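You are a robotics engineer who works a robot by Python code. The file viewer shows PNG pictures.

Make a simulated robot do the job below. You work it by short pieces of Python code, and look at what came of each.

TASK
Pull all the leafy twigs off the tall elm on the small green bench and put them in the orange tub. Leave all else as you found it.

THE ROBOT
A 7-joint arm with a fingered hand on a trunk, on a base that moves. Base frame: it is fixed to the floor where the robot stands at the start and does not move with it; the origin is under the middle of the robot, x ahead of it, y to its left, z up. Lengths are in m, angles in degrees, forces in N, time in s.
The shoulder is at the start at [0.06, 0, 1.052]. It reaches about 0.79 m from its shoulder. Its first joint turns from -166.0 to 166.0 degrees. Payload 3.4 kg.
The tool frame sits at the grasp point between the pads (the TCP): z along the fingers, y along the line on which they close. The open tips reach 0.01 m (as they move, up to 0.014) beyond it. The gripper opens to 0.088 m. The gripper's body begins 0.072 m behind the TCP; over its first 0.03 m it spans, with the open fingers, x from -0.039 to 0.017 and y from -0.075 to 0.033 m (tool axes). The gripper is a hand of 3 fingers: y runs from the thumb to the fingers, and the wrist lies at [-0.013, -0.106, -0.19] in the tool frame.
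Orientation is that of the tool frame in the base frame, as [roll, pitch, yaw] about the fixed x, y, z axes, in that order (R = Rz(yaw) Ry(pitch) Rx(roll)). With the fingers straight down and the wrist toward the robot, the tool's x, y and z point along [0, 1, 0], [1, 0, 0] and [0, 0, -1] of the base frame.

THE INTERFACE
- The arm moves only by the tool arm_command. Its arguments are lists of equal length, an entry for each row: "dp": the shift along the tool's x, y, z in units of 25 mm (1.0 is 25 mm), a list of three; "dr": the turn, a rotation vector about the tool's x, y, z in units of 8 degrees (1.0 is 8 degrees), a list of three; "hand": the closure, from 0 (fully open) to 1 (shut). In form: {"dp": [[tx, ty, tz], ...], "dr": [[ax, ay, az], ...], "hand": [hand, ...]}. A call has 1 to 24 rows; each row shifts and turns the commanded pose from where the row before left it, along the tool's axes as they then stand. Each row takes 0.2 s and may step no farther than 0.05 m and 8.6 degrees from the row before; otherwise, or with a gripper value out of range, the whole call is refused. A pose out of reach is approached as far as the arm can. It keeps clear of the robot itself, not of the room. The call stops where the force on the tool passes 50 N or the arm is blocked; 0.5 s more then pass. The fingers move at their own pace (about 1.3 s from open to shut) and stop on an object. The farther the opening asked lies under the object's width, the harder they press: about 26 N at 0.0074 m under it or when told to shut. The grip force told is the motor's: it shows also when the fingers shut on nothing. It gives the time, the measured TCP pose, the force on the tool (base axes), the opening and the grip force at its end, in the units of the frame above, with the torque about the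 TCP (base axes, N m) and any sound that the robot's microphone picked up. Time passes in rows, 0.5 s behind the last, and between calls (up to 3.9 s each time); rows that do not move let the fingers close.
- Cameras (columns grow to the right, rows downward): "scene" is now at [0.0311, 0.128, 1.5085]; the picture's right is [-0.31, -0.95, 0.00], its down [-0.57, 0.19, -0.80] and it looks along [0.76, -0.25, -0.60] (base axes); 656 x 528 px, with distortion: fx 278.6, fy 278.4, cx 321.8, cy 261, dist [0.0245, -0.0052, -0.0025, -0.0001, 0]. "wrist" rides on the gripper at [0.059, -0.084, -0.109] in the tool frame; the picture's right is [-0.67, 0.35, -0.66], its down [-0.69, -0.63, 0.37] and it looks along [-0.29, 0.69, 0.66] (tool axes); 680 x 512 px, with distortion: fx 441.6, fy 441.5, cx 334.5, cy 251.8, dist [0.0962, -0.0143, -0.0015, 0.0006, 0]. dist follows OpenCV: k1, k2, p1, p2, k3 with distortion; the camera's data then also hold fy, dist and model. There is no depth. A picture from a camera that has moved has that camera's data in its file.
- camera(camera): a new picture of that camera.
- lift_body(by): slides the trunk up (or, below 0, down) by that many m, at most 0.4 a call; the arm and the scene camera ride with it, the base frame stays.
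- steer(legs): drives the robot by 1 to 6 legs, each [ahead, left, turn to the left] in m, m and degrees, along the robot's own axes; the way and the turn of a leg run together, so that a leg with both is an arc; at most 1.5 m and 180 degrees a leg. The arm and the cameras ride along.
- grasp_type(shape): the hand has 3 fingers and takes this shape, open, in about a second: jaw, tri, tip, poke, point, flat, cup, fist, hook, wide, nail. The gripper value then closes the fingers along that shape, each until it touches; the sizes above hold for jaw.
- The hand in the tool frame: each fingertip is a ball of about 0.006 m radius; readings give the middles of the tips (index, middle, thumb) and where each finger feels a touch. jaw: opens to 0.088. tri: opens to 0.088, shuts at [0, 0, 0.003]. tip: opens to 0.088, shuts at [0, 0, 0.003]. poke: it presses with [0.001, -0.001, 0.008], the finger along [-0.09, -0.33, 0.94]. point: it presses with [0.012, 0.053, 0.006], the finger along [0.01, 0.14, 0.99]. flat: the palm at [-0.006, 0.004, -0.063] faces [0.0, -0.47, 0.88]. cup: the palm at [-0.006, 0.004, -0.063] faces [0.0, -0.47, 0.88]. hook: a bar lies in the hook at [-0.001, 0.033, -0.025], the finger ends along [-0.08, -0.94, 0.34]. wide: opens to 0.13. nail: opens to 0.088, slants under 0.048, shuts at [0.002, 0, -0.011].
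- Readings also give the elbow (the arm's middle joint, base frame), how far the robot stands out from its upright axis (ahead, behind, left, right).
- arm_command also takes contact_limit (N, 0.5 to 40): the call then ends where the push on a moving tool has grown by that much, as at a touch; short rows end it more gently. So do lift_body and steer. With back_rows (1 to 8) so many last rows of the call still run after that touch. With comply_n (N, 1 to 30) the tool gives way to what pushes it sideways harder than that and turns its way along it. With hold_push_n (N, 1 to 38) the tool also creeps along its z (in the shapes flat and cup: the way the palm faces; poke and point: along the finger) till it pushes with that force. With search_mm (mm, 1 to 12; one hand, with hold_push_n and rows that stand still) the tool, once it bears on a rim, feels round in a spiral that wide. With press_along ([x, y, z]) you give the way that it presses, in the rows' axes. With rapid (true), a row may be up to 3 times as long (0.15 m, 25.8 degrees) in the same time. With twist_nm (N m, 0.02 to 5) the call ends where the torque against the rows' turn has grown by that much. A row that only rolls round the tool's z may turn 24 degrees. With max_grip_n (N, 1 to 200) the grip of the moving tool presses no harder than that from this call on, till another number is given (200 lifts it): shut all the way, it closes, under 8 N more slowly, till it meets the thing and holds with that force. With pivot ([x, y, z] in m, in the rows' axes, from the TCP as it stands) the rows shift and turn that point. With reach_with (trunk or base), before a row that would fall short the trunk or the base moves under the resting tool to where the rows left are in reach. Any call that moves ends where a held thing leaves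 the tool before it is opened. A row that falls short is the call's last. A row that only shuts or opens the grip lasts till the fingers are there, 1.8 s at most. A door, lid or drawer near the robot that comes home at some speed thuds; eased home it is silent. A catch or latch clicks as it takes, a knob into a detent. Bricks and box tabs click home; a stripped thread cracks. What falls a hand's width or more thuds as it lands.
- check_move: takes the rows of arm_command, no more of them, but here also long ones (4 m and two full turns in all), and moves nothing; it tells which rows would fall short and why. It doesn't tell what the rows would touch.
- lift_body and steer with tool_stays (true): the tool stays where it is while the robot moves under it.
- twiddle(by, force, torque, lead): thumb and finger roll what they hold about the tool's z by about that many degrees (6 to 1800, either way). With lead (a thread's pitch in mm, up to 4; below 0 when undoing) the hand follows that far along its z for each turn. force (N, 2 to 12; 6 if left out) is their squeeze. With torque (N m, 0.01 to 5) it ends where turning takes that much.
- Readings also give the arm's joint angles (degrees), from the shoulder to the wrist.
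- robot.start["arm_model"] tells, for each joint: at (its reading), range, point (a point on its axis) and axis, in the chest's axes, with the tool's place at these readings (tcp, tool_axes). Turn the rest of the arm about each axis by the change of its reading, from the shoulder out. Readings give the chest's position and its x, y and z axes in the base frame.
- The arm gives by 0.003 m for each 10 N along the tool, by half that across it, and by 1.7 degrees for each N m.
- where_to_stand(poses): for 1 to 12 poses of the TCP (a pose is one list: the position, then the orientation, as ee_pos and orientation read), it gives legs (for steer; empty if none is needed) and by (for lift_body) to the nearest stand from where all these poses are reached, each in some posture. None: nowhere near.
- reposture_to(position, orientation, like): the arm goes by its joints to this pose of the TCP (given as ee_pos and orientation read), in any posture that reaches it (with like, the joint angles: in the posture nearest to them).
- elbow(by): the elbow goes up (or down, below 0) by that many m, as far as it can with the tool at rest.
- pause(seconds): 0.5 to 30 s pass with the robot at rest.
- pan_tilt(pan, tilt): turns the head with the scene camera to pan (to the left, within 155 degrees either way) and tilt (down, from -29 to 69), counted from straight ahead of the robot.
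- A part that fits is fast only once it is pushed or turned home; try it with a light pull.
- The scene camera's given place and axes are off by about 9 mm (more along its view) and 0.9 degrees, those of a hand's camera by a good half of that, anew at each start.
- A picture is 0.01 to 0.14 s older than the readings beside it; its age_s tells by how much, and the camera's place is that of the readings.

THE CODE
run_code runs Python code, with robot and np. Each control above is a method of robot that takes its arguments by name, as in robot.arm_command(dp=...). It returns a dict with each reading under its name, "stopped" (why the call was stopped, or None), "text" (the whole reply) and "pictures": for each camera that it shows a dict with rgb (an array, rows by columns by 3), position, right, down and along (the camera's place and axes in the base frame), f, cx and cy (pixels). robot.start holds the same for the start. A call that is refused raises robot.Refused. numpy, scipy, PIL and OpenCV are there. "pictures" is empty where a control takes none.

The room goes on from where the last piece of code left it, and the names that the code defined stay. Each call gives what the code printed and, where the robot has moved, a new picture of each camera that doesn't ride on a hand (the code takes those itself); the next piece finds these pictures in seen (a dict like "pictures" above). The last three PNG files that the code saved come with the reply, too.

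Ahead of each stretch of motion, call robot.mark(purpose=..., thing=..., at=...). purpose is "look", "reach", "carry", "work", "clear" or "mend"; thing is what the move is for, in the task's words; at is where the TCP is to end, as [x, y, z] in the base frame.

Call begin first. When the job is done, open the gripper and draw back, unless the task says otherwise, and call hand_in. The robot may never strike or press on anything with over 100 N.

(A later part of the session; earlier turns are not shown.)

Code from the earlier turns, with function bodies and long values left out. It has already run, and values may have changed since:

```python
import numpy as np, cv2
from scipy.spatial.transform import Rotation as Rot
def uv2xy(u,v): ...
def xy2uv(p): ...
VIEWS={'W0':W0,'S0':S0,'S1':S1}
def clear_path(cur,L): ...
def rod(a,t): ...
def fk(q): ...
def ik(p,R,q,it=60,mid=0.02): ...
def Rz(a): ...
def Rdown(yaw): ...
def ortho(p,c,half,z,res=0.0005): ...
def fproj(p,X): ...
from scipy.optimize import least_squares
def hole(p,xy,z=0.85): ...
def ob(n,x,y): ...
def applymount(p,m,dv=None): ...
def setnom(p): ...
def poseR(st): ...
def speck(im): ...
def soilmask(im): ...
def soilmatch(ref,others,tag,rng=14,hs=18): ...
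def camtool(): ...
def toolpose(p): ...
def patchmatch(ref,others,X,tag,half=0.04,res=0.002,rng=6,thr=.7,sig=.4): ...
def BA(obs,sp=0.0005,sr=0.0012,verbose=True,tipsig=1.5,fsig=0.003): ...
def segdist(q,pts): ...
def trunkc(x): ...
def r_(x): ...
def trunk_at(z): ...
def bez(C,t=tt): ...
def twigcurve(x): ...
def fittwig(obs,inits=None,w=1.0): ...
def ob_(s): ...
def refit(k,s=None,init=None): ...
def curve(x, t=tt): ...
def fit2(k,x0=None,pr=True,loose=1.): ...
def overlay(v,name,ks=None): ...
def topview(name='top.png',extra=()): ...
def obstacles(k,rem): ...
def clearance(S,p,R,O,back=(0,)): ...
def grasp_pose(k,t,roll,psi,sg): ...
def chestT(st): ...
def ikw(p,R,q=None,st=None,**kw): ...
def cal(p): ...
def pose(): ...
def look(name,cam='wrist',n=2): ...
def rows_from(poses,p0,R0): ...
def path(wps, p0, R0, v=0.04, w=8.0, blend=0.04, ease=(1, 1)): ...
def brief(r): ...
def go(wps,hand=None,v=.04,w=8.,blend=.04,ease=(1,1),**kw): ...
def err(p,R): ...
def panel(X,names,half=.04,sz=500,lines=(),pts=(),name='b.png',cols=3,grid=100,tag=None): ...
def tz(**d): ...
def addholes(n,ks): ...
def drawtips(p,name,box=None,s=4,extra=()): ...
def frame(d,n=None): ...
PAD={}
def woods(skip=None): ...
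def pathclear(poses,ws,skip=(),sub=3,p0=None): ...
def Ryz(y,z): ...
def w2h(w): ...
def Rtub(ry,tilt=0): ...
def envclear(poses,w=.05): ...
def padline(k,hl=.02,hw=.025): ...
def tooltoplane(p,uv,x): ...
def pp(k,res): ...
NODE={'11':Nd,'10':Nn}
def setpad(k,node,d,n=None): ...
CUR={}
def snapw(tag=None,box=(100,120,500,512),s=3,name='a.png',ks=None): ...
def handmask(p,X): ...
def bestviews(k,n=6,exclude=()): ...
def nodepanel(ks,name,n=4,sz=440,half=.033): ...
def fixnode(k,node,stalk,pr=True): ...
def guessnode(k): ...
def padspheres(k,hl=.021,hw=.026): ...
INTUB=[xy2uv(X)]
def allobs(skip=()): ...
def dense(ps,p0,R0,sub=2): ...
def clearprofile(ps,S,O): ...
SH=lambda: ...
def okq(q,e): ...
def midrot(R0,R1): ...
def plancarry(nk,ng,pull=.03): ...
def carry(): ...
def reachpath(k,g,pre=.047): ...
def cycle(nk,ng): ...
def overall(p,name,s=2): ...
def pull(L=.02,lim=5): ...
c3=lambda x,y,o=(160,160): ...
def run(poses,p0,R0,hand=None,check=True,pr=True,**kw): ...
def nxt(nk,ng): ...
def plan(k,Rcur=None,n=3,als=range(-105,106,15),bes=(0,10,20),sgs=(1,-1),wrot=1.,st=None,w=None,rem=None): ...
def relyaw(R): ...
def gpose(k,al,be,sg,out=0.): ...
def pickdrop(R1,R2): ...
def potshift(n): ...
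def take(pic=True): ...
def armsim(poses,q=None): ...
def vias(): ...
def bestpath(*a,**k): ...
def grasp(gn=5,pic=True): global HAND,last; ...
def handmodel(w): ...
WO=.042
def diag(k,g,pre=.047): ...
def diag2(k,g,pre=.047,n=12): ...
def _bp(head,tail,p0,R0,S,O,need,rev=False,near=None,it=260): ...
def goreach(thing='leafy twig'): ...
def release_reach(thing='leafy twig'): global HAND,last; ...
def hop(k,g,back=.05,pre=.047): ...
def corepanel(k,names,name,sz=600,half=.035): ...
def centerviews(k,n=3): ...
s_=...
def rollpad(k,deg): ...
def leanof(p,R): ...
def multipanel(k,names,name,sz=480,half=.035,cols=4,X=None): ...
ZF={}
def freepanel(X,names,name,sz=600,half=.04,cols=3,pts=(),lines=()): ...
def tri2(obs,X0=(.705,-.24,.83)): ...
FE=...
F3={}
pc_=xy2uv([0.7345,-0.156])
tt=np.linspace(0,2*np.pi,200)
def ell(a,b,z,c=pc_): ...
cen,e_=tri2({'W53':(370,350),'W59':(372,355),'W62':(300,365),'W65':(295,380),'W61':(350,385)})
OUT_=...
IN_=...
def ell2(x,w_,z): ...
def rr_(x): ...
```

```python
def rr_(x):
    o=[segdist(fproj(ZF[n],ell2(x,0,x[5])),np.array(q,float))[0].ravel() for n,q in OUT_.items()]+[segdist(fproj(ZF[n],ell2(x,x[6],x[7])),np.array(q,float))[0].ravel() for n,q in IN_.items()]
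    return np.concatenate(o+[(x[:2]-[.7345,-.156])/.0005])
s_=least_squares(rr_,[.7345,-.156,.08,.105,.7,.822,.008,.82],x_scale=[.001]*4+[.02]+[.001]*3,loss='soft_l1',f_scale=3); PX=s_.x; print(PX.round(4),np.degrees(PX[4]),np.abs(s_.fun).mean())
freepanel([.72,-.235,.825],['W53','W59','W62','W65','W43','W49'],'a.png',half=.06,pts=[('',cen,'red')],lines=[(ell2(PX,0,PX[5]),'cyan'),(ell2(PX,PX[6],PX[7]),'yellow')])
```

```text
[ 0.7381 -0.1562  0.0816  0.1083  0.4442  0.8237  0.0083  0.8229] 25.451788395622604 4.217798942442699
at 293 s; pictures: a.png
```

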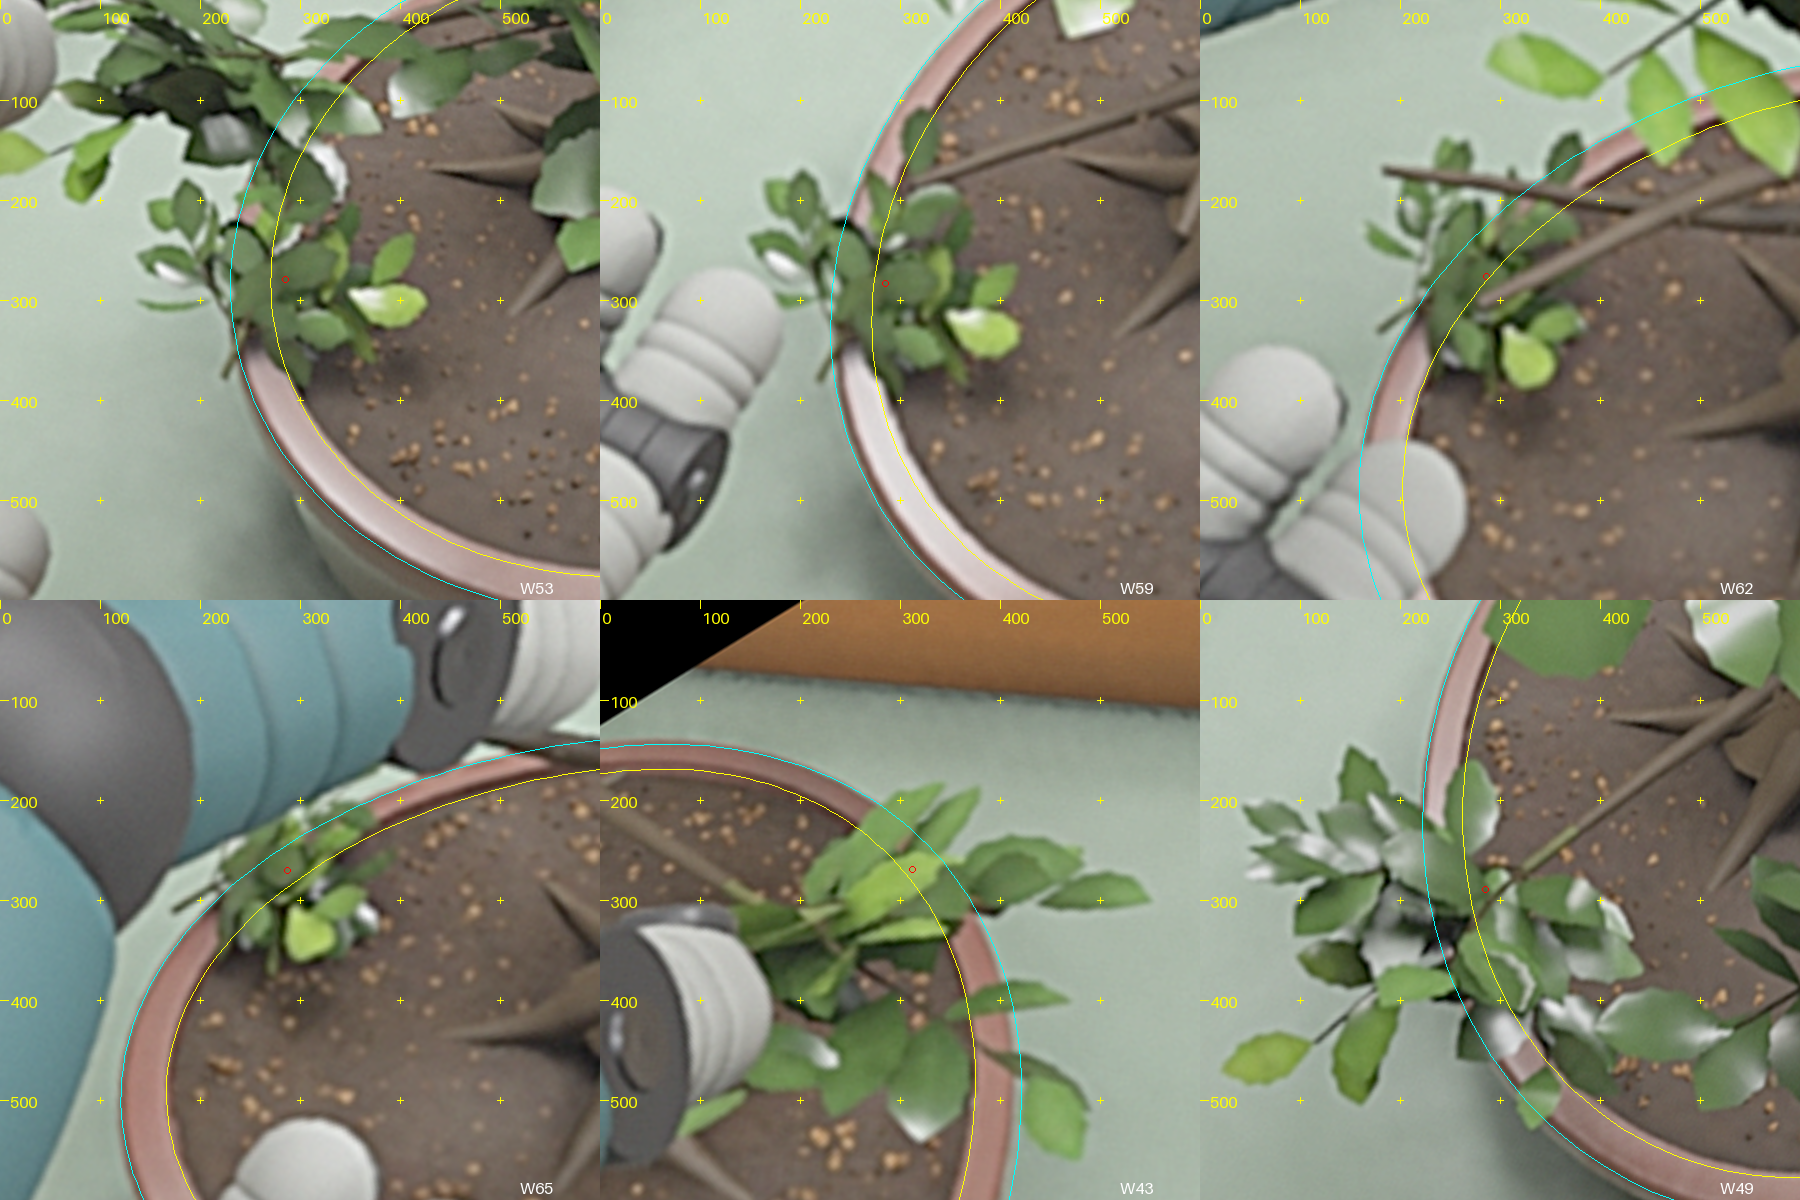

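```python
C17=np.array([.718,-.2382,.8325]); W17=.056
def fpose(az,th,ro=0,C=None):
    C=C17 if C is None else C
    s=np.array([np.cos(np.radians(az)),np.sin(np.radians(az)),0]); o=np.array([s[1],-s[0],0]); back=np.sin(np.radians(th))*o+np.cos(np.radians(th))*np.array([0,0,1.])
    y=-s; r_=np.radians(ro); y,back=np.cos(r_)*y+np.sin(r_)*back,np.cos(r_)*back-np.sin(r_)*y
    R=Ryz(y,-back); return C-R@np.array([-.001,0,.003]),R,back
RIM=np.vstack([np.c_[ell2(PX,w_,.8227),np.full(200,.001)] for w_ in(.001,.004,.008)])
for th in(15,25,35,45):
  for az in(23,33,43):
    p_,R_,b_=fpose(az,th); S_=handmodel(W17)
    cw=clearprofile([(p_+b_*t,R_) for t in(0,.02,.04,.06,.08)],S_,woods()).min()
    cr=[clearprofile([(p_,R_)],handmodel(w_),RIM)[0] for w_ in(W17,.035,.025,.015)]
    q_,e_=ikw(p_,R_,np.radians([-10,50,10,70,-30,60,0]),it=60,mid=.01); ar=armsim([(p_+b_*t,R_) for t in(0,.04,.08)],q_)
    print(th,az,'wood %.0f'%(cw*1e3),'rim',np.round(np.array(cr)*1e3),'yaw %.0f'%relyaw(R_),'lean/D',np.round(leanof(p_,R_),2),np.degrees(q_).round(),'arm_tree',ar['arm_tree'],envclear([(p_,R_),(p_+b_*.08,R_)],W17))
```

```text
15 23 wood -15 rim [14.  7.  5.  3.] yaw -8 lean/D [49.66  0.4 ] [-38.  51. -38. 108. -43.  -2.  65.] arm_tree 1 {'wall': 232, 'rim': 96, 'floor': 65}
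15 33 wood -20 rim [16.  9.  6.  3.] yaw 2 lean/D [48.56  0.39] [-34.  48. -36. 110. -37. -10.  48.] arm_tree -10 {'wall': 249, 'rim': 105, 'floor': 65}
15 43 wood -23 rim [19. 10.  6.  3.] yaw 12 lean/D [47.99  0.38] [-23.  44. -26. 111. -35. -14.  29.] arm_tree -18 {'wall': 269, 'rim': 116, 'floor': 65}
25 23 wood -11 rim [15.  8.  5.  2.] yaw -8 lean/D [52.39  0.41] [-42.  54. -39. 105. -57.   8.  78.] arm_tree 27 {'wall': 202, 'rim': 73, 'floor': 64}
25 33 wood -16 rim [17.  9.  5.  2.] yaw 2 lean/D [50.42  0.39] [-50.  59. -50. 109. -49.  -8.  69.] arm_tree 16 {'wall': 220, 'rim': 81, 'floor': 64}
25 43 wood -21 rim [19. 10.  6.  2.] yaw 12 lean/D [48.99  0.38] [-48.  58. -49. 112. -37. -17.  47.] arm_tree 5 {'wall': 241, 'rim': 92, 'floor': 64}
35 23 wood 1 rim [16.  8.  4.  1.] yaw -8 lean/D [56.29  0.42] [-41.  55. -33. 101. -64.  21.  81.] arm_tree 39 {'wall': 177, 'rim': 49, 'floor': 63}
35 33 wood -8 rim [18.  9.  5.  1.] yaw 2 lean/D [53.57  0.4 ] [-56.  66. -53. 107. -69.  -0.  91.] arm_tree 34 {'wall': 194, 'rim': 56, 'floor': 63}
35 43 wood -19 rim [19.  9.  5.  1.] yaw 12 lean/D [51.43  0.38] [-63.  75. -62. 112. -44. -18.  69.] arm_tree 32 {'wall': 216, 'rim': 68, 'floor': 63}
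45 23 wood 18 rim [16.  7.  3.  0.] yaw -8 lean/D [61.18  0.43] [-41.  59. -29.  96. -66.  33.  78.] arm_tree 51 {'wall': 140, 'rim': 25, 'floor': 62}
45 33 wood 7 rim [18.  8.  4.  1.] yaw 2 lean/D [57.86  0.41] [-50.  61. -39. 104. -80.  19.  92.] arm_tree 44 {'wall': 159, 'rim': 32, 'floor': 62}
45 43 wood -0 rim [19.  9.  4.  1.] yaw 12 lean/D [55.18  0.38] [-74.  95. -71. 110. -59. -19.  99.] arm_tree 39 {'wall': 183, 'rim': 45, 'floor': 62}
at 293 s; pictures: none, as the robot has not moved
```

```python
res=[]
for fl in(0,1):
  for th in(15,25,30,35,40,45):
    for az in(0,8,16,24,33,42):
      for ro in(-20,-10,0,10):
        p_,R_,b_=fpose(az,th,ro)
        if fl: R_=R_@np.diag([-1,-1,1.]); p_=C17-R_@np.array([-.001,0,.003])
        cw=clearprofile([(p_+b_*t,R_) for t in(0,.02,.04,.06)],handmodel(W17),woods()).min()
        if cw<.012: continue
        le,D_=leanof(p_,R_)
        if not D_<.555: continue
        cr=[clearprofile([(p_,R_)],handmodel(w_),RIM)[0] for w_ in(W17,.035,.025,.015)]; ev=envclear([(p_,R_),(p_+b_*.06,R_)],W17)
        res.append((((az-33)/25)**2+((th-25)/20)**2+(ro/12)**2,fl,th,az,ro,round(cw*1e3),np.round(np.array(cr)*1e3),round(relyaw(R_)),round(D_,2),ev))
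res.sort(key=lambda a:a[0])
for r_ in res[:14]: print(round(r_[0],2),*r_[1:])
```

```text
1.02 0 40 16 0 18 [14.  7.  3.  0.] -15 0.44 {'wall': 161, 'rim': 35, 'floor': 63}
1.07 0 35 24 -10 13 [12.  5.  2. -1.] -13 0.45 {'wall': 184, 'rim': 59, 'floor': 58}
1.13 0 45 24 0 17 [16.  7.  3.  0.] -7 0.43 {'wall': 156, 'rim': 25, 'floor': 62}
1.25 0 35 8 0 17 [11.  5.  3.  0.] -23 0.45 {'wall': 169, 'rim': 45, 'floor': 63}
1.39 0 40 24 -10 19 [12.  5.  2. -1.] -13 0.46 {'wall': 166, 'rim': 46, 'floor': 58}
1.41 0 35 16 -10 17 [ 9.  4.  1. -1.] -21 0.47 {'wall': 178, 'rim': 58, 'floor': 58}
1.46 0 45 16 0 25 [14.  6.  3. -0.] -15 0.45 {'wall': 144, 'rim': 23, 'floor': 62}
1.56 0 40 8 0 24 [12.  5.  2. -0.] -23 0.46 {'wall': 152, 'rim': 34, 'floor': 63}
1.69 0 45 33 -10 17 [15.  6.  2. -1.] -5 0.44 {'wall': 158, 'rim': 36, 'floor': 58}
1.72 0 40 16 -10 24 [ 9.  4.  1. -2.] -21 0.47 {'wall': 161, 'rim': 45, 'floor': 58}
1.72 0 40 16 10 12 [16.  9.  5.  2.] -8 0.42 {'wall': 166, 'rim': 23, 'floor': 61}
1.76 0 30 8 -10 16 [ 6.  3.  0. -1.] -28 0.47 {'wall': 187, 'rim': 69, 'floor': 58}
1.8 0 30 0 0 15 [9. 4. 2. 0.] -31 0.46 {'wall': 178, 'rim': 56, 'floor': 64}
1.82 0 45 24 -10 26 [13.  5.  1. -2.] -14 0.46 {'wall': 148, 'rim': 33, 'floor': 58}
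at 293 s; pictures: none, as the robot has not moved
```

```python
_gp1=gpose
def gpose(k,al,be,sg,out=0.): return fpose(al,be,sg) if k=='F' else _gp1(k,al,be,sg,out)
s17=np.array([np.cos(np.radians(33)),np.sin(np.radians(33)),0]); d17=np.array([-s17[1]*np.cos(.45),s17[0]*np.cos(.45),np.sin(.45)])
PAD['F']=[C17,frame(d17)]; NODE['F']=C17-d17*.014
GF=(19,40,0)
print(np.round(INTUB,3).tolist())
ps=plancarry('F',GF,pull=.028)
```

```text
[[0.113, 0.517], [0.165, 0.445], [0.255, 0.48], [0.165, 0.55], [0.21, 0.515], [0.065, 0.515], [0.065, 0.475], [0.26, 0.555], [0.065, 0.555], [0.16, 0.475], [0.21, 0.555], [0.11, 0.555], [0.11, 0.44], [0.26, 0.44], [0.21, 0.44], [0.065, 0.44], [0.26, 0.515], [0.16, 0.515]]
drop (0.11, 0.44, 0.5, 15, 79, 71) yaw 57 cost 11.5
rows 16 L 0.48 via [] clear 16 {'wall': 91, 'rim': 26, 'floor': 39} {'arm_tree': 147, 'arm_wall': 33, 'ikerr': np.float64(0.0), 'j4': (68, 102), 'j6': (35, 81), 'j7': 117, 'lean': 20}
at 293 s; pictures: none, as the robot has not moved
```

```python
ok=carry()
if ok:
    pg,Rg,a=gpose('F',*GF); pA,RA=pose(); S_=handmodel(W17)
    ps=bestpath([(pA+[0,0,.085],None,.05)],[(pg+a*.075,Rg,.03),(pg+a*.045,Rg)],pA,RA,S_,allobs(),(.008,.022),rev=True,near=pg)
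    if ps is not None:
        CUR.update(k='F',g=GF,pg=pg,Rg=Rg,a=a,ps=ps,p0=pA,R0=RA)
        robot.mark(purpose='clear',thing='leafy twig in the orange tub',at=pA.tolist())
        last=robot.arm_command(dp=[[0,0,0]],dr=[[0,0,0]],hand=[w2h(WO)]); HAND=w2h(WO); print({k:last.get(k) for k in('t','grip_width','touch','heard','stopped')})
        if not any(t is not None and abs(t[1])<.03 for t in (last.get('touch') or [])):
            robot.mark(purpose='mend',thing='leafy twig that fell on the pot rim',at=pg.tolist())
            r=run(ps,pA,RA,hand=[w2h(WO)]*4+[w2h(W17)]*(len(ps)-4))
            if r: print(err(*ps[-1]))
snapw(ks=['F']);
```

```text
{'t': 296.7, 'stopped': None, 'grip_width': 0.0111, 'grasp_force': 6.5, 'touch': [[0.0054, 0.0091, 0.0016], [-0.0082, 0.0028, 0.0029], [0.0003, -0.0108, 0.002]], 'heard': None, 'wrist_force': [0.3, -0.4, 0.4], 'joint angles': [-16.0, 62.1, 15.6, 69.2, -45.6, 34.9, -16.0]} (array([ 0.9, -3.6,  3. ]), array([ 0.3, -0.2,  0. ]))
rows 12 L 0.27 via [] clear 31 {'wall': 76, 'rim': 26, 'floor': 46} {'arm_tree': 89, 'arm_wall': 16, 'ikerr': np.float64(0.0), 'j4': (71, 94), 'j6': (35, 43), 'j7': 71, 'lean': 54}
{'t': 298.2, 'grip_width': 0.0425, 'touch': None, 'heard': None, 'stopped': None}
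{'t': 301.1, 'ee_pos': [0.7275, -0.2689, 0.867], 'orientation': [-179.9, 40.0, -70.6], 'wrist_force': [0.3, 0.3, 0.9], 'torque': [0.02, -0.01, 0.01], 'grip_width': 0.058, 'grasp_force': 0.0, 'fingertips': [[0.0052, 0.0343, 0.0024], [-0.009, 0.0348, 0.003], [-0.0002, -0.0362, 0.0034]], 'joint angles': [-36.4, 51.7, -22.2, 93.6, -60.0, 38.9, 71.1], 'elbow': [1.0461, -0.2078, 1.2361], "joints allow a turn about the tool's z of": [80.0, -120.0]}
(array([-0.1,  0. , -0.1]), array([-0.2,  0. , -0.3]))
view W72
at 301 s; pictures: scene, a.png
```

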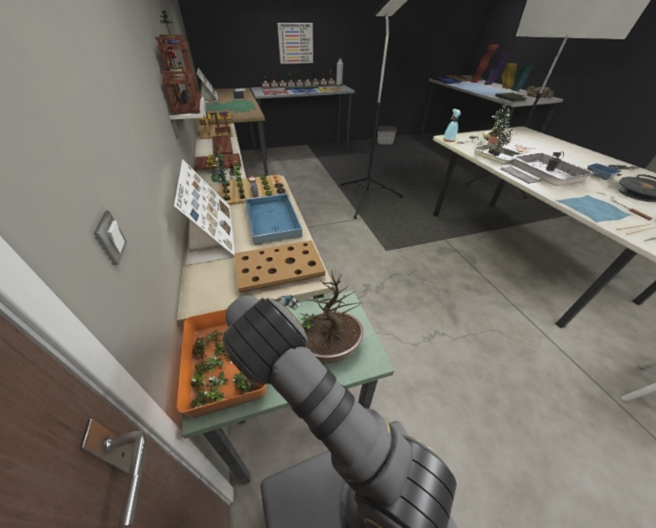

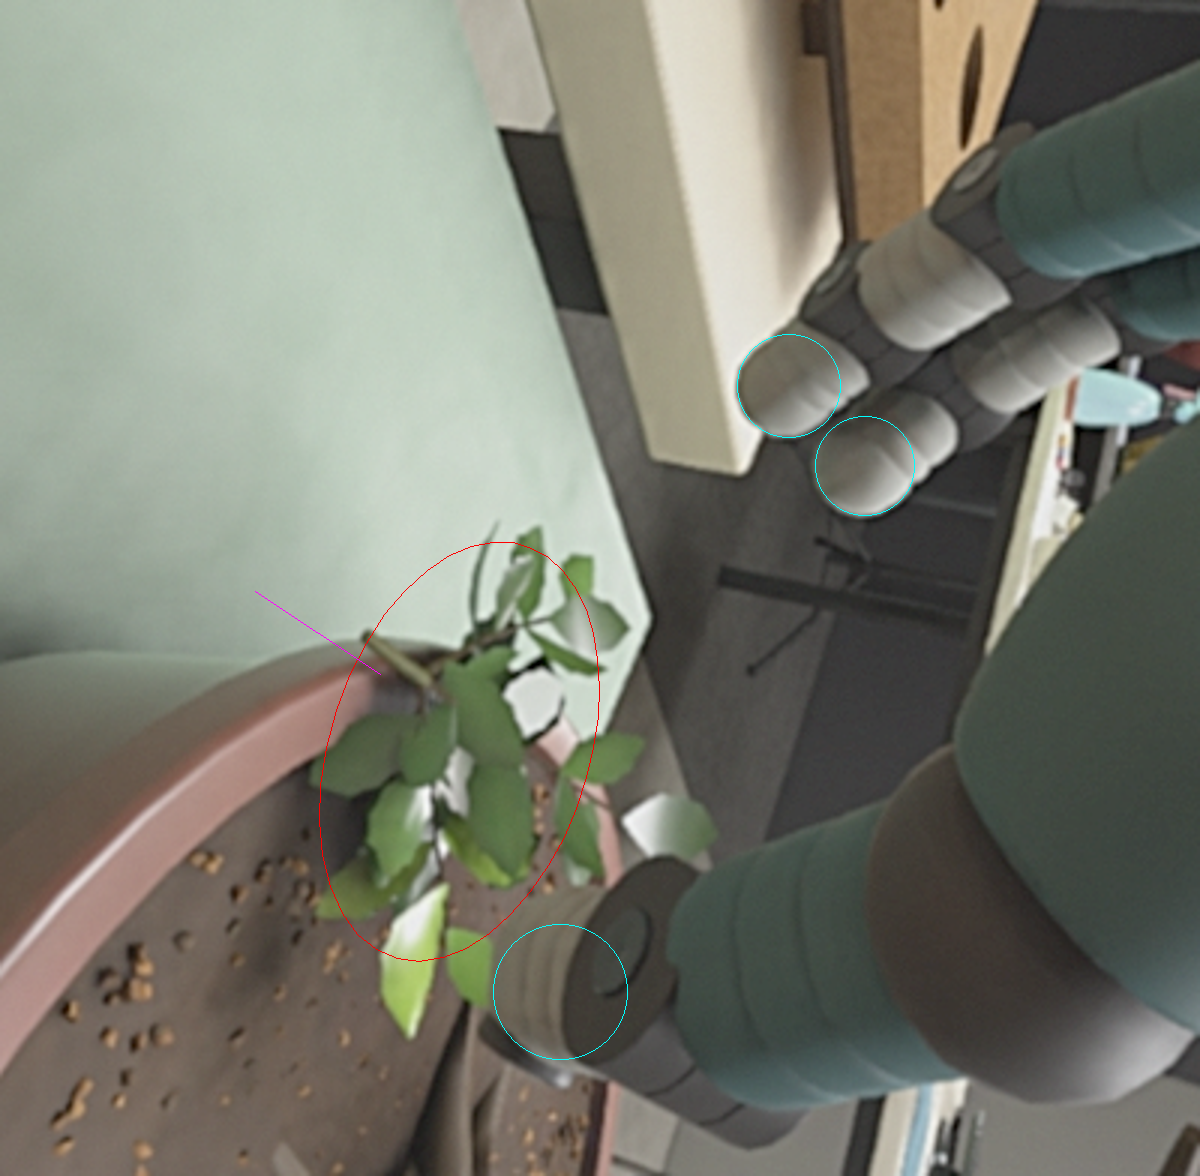

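```python
freepanel([.705,-.24,.83],['W53','W56','W59','W62','W65','W61'],'b.png')
ZF['raw72']=VIEWS['W72']
add={'stalk':(365,635),'node':(435,688),'yellow':(412,965),'green2':(472,968),'lefttip':(592,622),'fartip':(672,826),'mid':(402,833),'round':(500,820)}
for n_,q in add.items():
    o_=dict(FE[n_]); rq=np.array(q)/3+[100,120]-1/3
    s_=least_squares(lambda X:np.concatenate([(fproj(ZF[n],X)[0]-q_)/7.5 for n,q_ in o_.items()]+[(fproj(VIEWS['W72'],X)[0]-rq)/2.8*1.5]),F3[n_],x_scale=.001)
    print(n_,s_.x.round(4),((s_.x-F3[n_])*1e3).round(1),np.abs(s_.fun).max().round(1)); F3[n_]=s_.x
dd_=F3['fartip']-F3['node']; print(np.linalg.norm(dd_),dd_/np.linalg.norm(dd_)); ds_=F3['node']-F3['stalk']; print(np.linalg.norm(ds_),ds_/np.linalg.norm(ds_))
freepanel(C17,['W72','W59','W62'],'a.png',half=.035,pts=[('',C17,'red'),('',F3['node']+.013*dd_/np.linalg.norm(dd_),'cyan')])
```

```text
stalk [ 0.7294 -0.2586  0.8266] [0.7 0.1 0.8] 1.2
node [ 0.7249 -0.2504  0.8315] [ 2.2 -0.1  3.1] 1.9
yellow [ 0.7421 -0.229   0.8391] [ 1.1 -0.   1.2] 1.5
green2 [ 0.7358 -0.224   0.843 ] [ 0.   0.3 -0.8] 1.3
lefttip [ 0.6961 -0.2441  0.8382] [0.6 0.3 0.3] 1.1
fartip [ 0.7059 -0.2228  0.854 ] [-0.9  0.5 -1.8] 0.5
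mid [ 0.7363 -0.2404  0.8349] [1.2 0.1 1.3] 1.4
round [ 0.7268 -0.2371  0.8415] [1.6 0.2 1.4] 1.8
0.040339667206646584 [-0.4724  0.6828  0.5573]
0.010567507334683802 [-0.4192  0.7769  0.4698]
at 301 s; pictures: b.png, a.png
```

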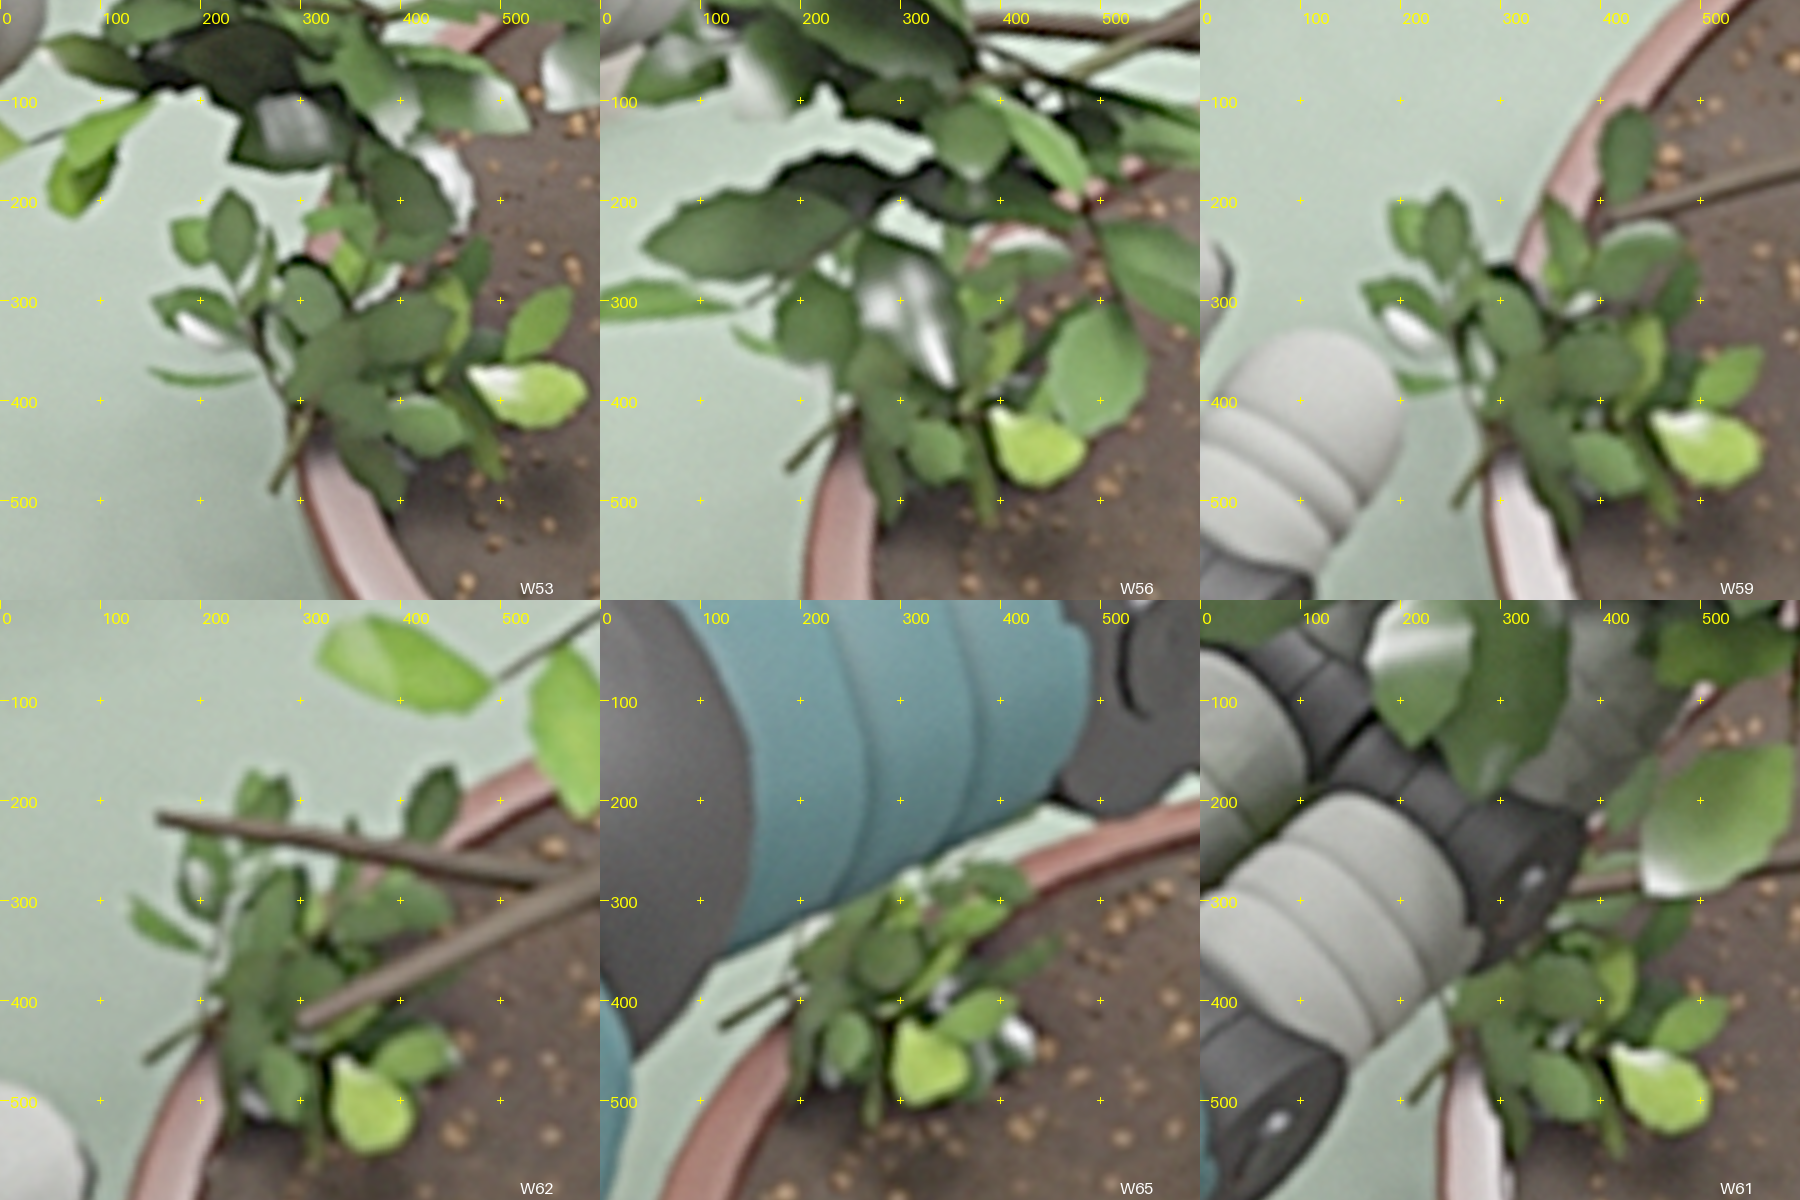

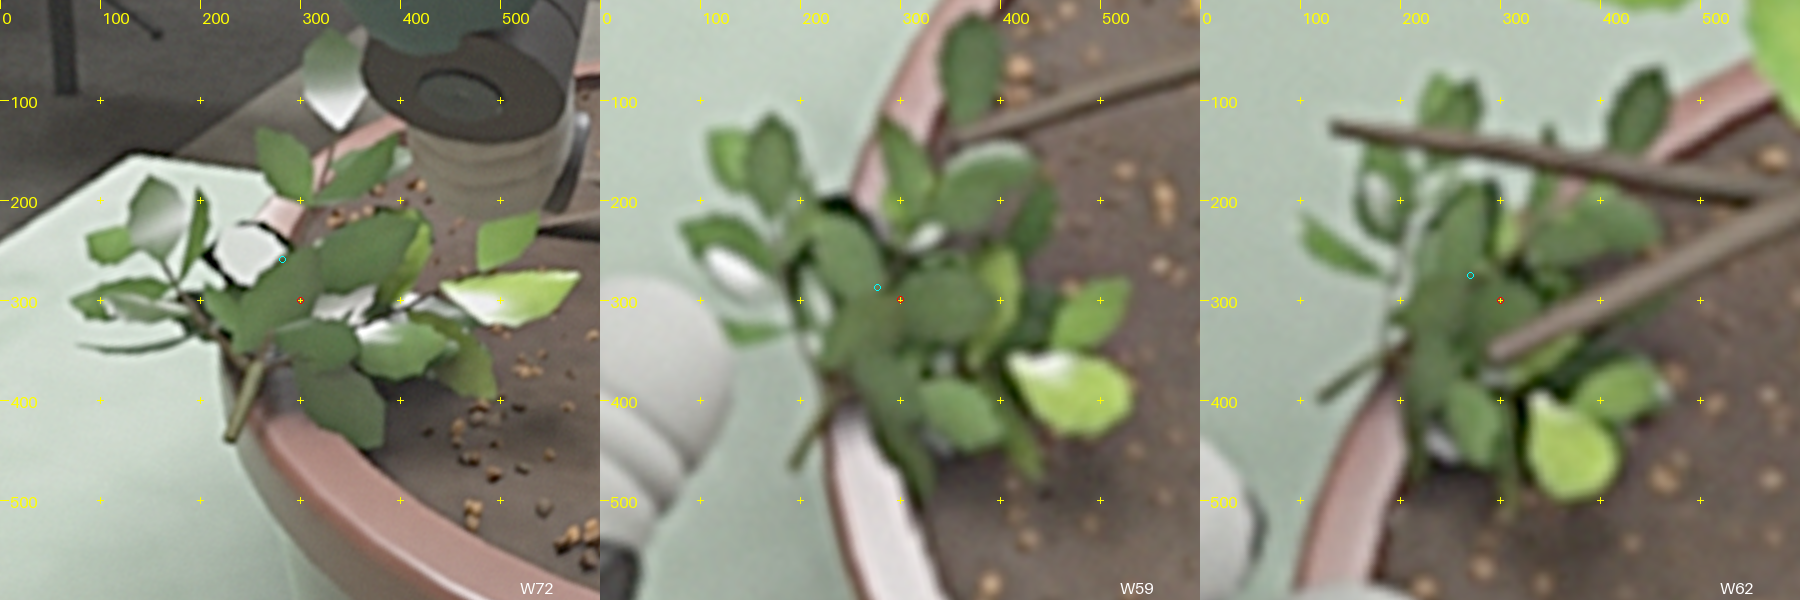

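```python
C17=np.array([.7186,-.2396,.8342]); PAD['F'][0]=C17
pg,Rg,a=gpose('F',*GF); CUR.update(pg=pg,Rg=Rg,a=a)
robot.mark(purpose='mend',thing='leafy twig that fell on the pot rim',at=pg.tolist())
r=go([(pg,Rg)],v=.03,contact_limit=1.5,pr=False); print(err(pg,Rg),{k:r.get(k) for k in('t','stopped','touch','heard','wrist_force')})
snapw(box=(160,160,480,512),name='a.png',ks=['F'])
if not(r['stopped'] or r.get('touch')) and np.abs(err(pg,Rg)[0]).max()<3:
    last=robot.arm_command(dp=[[0,0,0]],dr=[[0,0,0]],hand=[1.0],max_grip_n=6); HAND=1.0
    print({k:last.get(k) for k in('t','stopped','grip_width','grasp_force','fingertips','touch','heard','mean force')}); snapw(box=(160,160,480,512),name='b.png',ks=['F'])
```

```text
(array([ 1. , -0.2,  0.4]), array([ 0.2, -0. ,  0.1])) {'t': 303.3, 'stopped': None, 'touch': None, 'heard': None, 'wrist_force': [-0.6, -0.2, 0.0]}
view W73
{'t': 304.3, 'stopped': None, 'grip_width': 0.0453, 'grasp_force': 0.1, 'fingertips': [[0.005, 0.0273, 0.0026], [-0.0089, 0.0277, 0.0037], [-0.0002, -0.0293, 0.0036]], 'touch': None, 'heard': None, 'mean force': [0.03, -0.41, -0.08]}
view W74
at 304 s; pictures: scene, a.png, b.png
```

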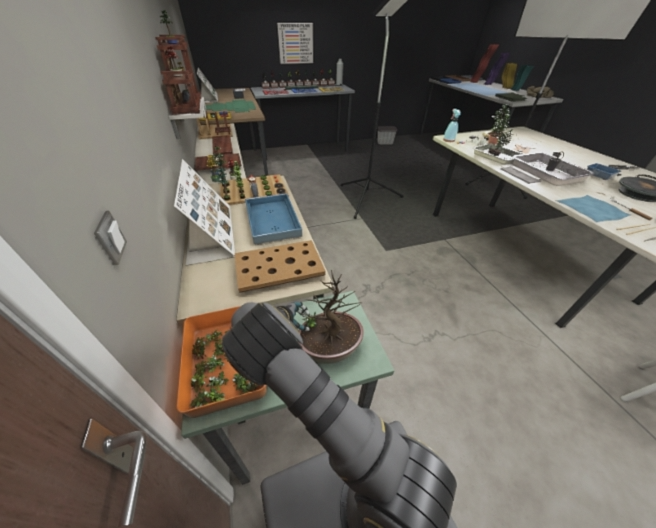

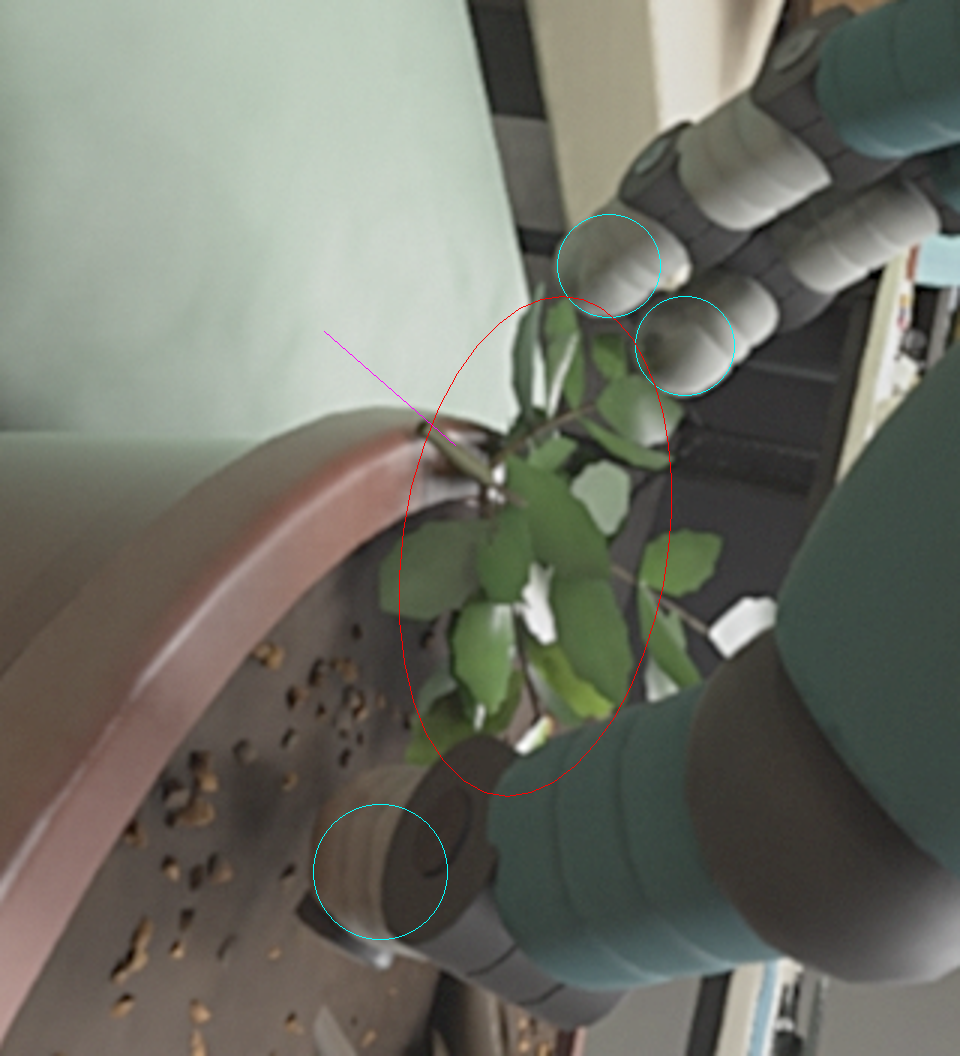

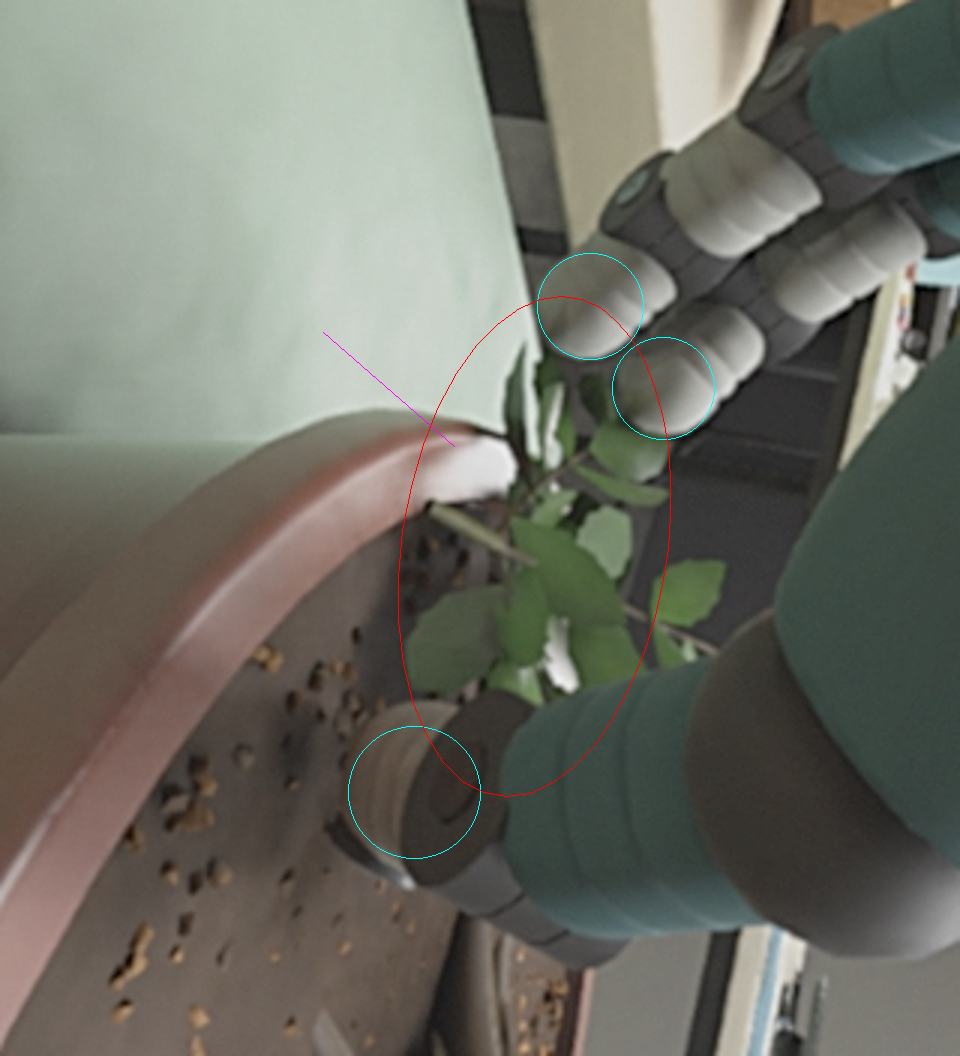

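```python
print(last['text'][:900]); snapw(box=(160,160,480,512),name='a.png',ks=['F']);
```

```text
t: 304.3
ee_pos: [0.7198, -0.243, 0.8338]
orientation: [-179.9, 40.0, -71.2]
wrist_force: [0.3, 0.4, -0.3]
mean force: [0.03, -0.41, -0.08]
torque: [-0.05, 0.02, -0.03]
grip_width: 0.0453
grasp_force: 0.1
shape: jaw
fingertips: [[0.005, 0.0273, 0.0026], [-0.0089, 0.0277, 0.0037], [-0.0002, -0.0293, 0.0036]]
joint angles: [-36.2, 56.5, -25.1, 95.0, -63.1, 33.7, 77.2]
elbow: [1.0395, -0.2184, 1.221]
joints allow a turn about the tool's z of: [80.0, -120.0]
trunk travel left (down, up): [-0.575, 0.015]
robot x, y, heading: [1.1944, 0.0245, -149.2]
stands out: [0.605, 0.268, 0.27, 0.279]
chest position: [1.1977, 0.0219, 1.1026]
chest axes: [[-0.8587, -0.5124, 0.0], [0.5124, -0.8587, -0.0009], [0.0005, -0.0007, 1.0]]
head pan, tilt: [-20.1, 41.9]
view W75
at 304 s; pictures: a.png
```

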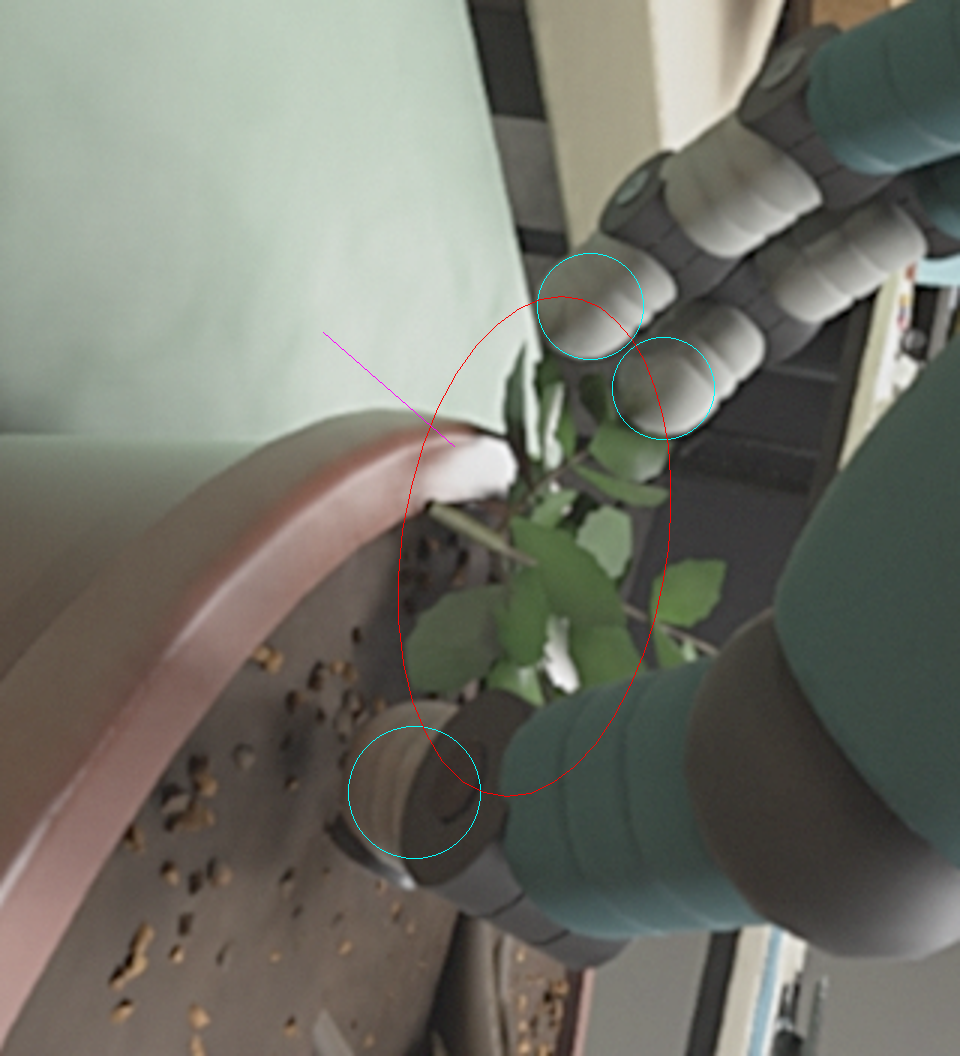

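```python
r72=lambda q:np.array(q)/3+[100,120]-1/3
r73=lambda q:np.array(q)/3+[160,160]-1/3
FT={'stalk':((365,635),(422,428),(433,508)),'node':((435,688),(495,480),(520,556)),'lefttip':((592,622),(640,410),(630,450)),'leafA':((605,758),(680,565),(690,592)),'dark':((365,755),(430,570),(458,640)),'pale':((535,705),(600,497),(605,540)),'fork':((525,622),(592,405),(585,457)),'thin':((560,652),(625,447),(620,490))}
X3={}
for n_,(q1,q2,q3) in FT.items():
    s_=least_squares(lambda X:np.r_[fproj(VIEWS['W72'],X)[0]-r72(q1),fproj(VIEWS['W73'],X)[0]-r73(q2),(X-F3.get(n_,C17))/(.001 if n_ in F3 else .05)],F3.get(n_,C17),x_scale=.001); X3[n_]=s_.x; print(n_,s_.x.round(4),np.abs(s_.fun).max().round(1))
XX=np.array(list(X3.values())); QQ=np.array([r73(v[2]) for v in FT.values()])
def mv(x,P): return (P-C17)@Rot.from_rotvec(x[3:]).as_matrix().T+C17+x[:3]
s_=least_squares(lambda x:np.r_[((fproj(VIEWS['W75'],mv(x,XX))-fproj(VIEWS['W73'],XX))-(QQ-np.array([r73(v[1]) for v in FT.values()]))).ravel()/1.5,x[:2]/.01,x[2]/.002,x[3:]/.3],np.zeros(6),x_scale=[.001]*3+[.05]*3); MV=s_.x; print((MV[:3]*1e3).round(1),np.degrees(MV[3:]).round(1),np.abs(s_.fun).max())
pT,RT=pose()
for n_,X in {**F3,**X3,'C':C17}.items(): print(n_,'before',((X-pT)@RT*1e3).round(1),'now',((mv(MV,X)-pT)@RT*1e3).round(1))
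```

```text
stalk [ 0.7292 -0.256   0.8254] 4.3
node [ 0.7247 -0.2486  0.8309] 1.9
lefttip [ 0.6962 -0.2429  0.8372] 1.7
leafA [ 0.7072 -0.2311  0.8449] 0.3
dark [ 0.7299 -0.2409  0.8258] 3.4
pale [ 0.7102 -0.239   0.8365] 0.2
fork [ 0.7079 -0.2487  0.8344] 1.0
thin [ 0.7034 -0.242   0.8369] 1.5
[-3.6  8.5  0.8] [ 4.9 -6.2  2.5] 2.0341285383299614
stalk before [18.2 -4.7 -2.9] now [10.2 -6.   2.9]
node before [ 8.2 -2.8 -1.6] now [ 0.5 -3.   3.9]
yellow before [ -6.9 -25.6   0.4] now [-17.3 -24.    3.6]
green2 before [-14.6 -21.3   1.8] now [-24.5 -18.8   5. ]
lefttip before [-7.  22.3  2.9] now [-12.   23.3   9.6]
mid before [  2.6 -16.5  -2.1] now [ -6.6 -15.8   2.1]
fartip before [-30.    6.7   0.2] now [-36.4  10.8   4.8]
round before [-6.4 -8.5 -3.2] now [-14.6  -6.8   1.3]
leafA before [-17.7   8.1   1.9] now [-24.2  10.6   7.1]
dark before [  7.2 -10.2   5.9] now [ -1.7 -10.7  10.8]
pale before [-5.9  7.9  2.9] now [-12.6   8.9   8.5]
fork before [ 1.9 13.1 -0.9] now [-4.  13.4  5.5]
thin before [-5.7 15.2  2.1] now [-11.4  16.2   8.4]
C before [-1.9  0.1  2.6] now [-9.5  0.8  7.8]
at 304 s; pictures: none, as the robot has not moved
```

```python
freepanel([.7186,-.238,.838],['W72','W73','W53','W59','W62','W56'],'a.png',sz=640,half=.036)
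```

```text
at 304 s; pictures: a.png
```

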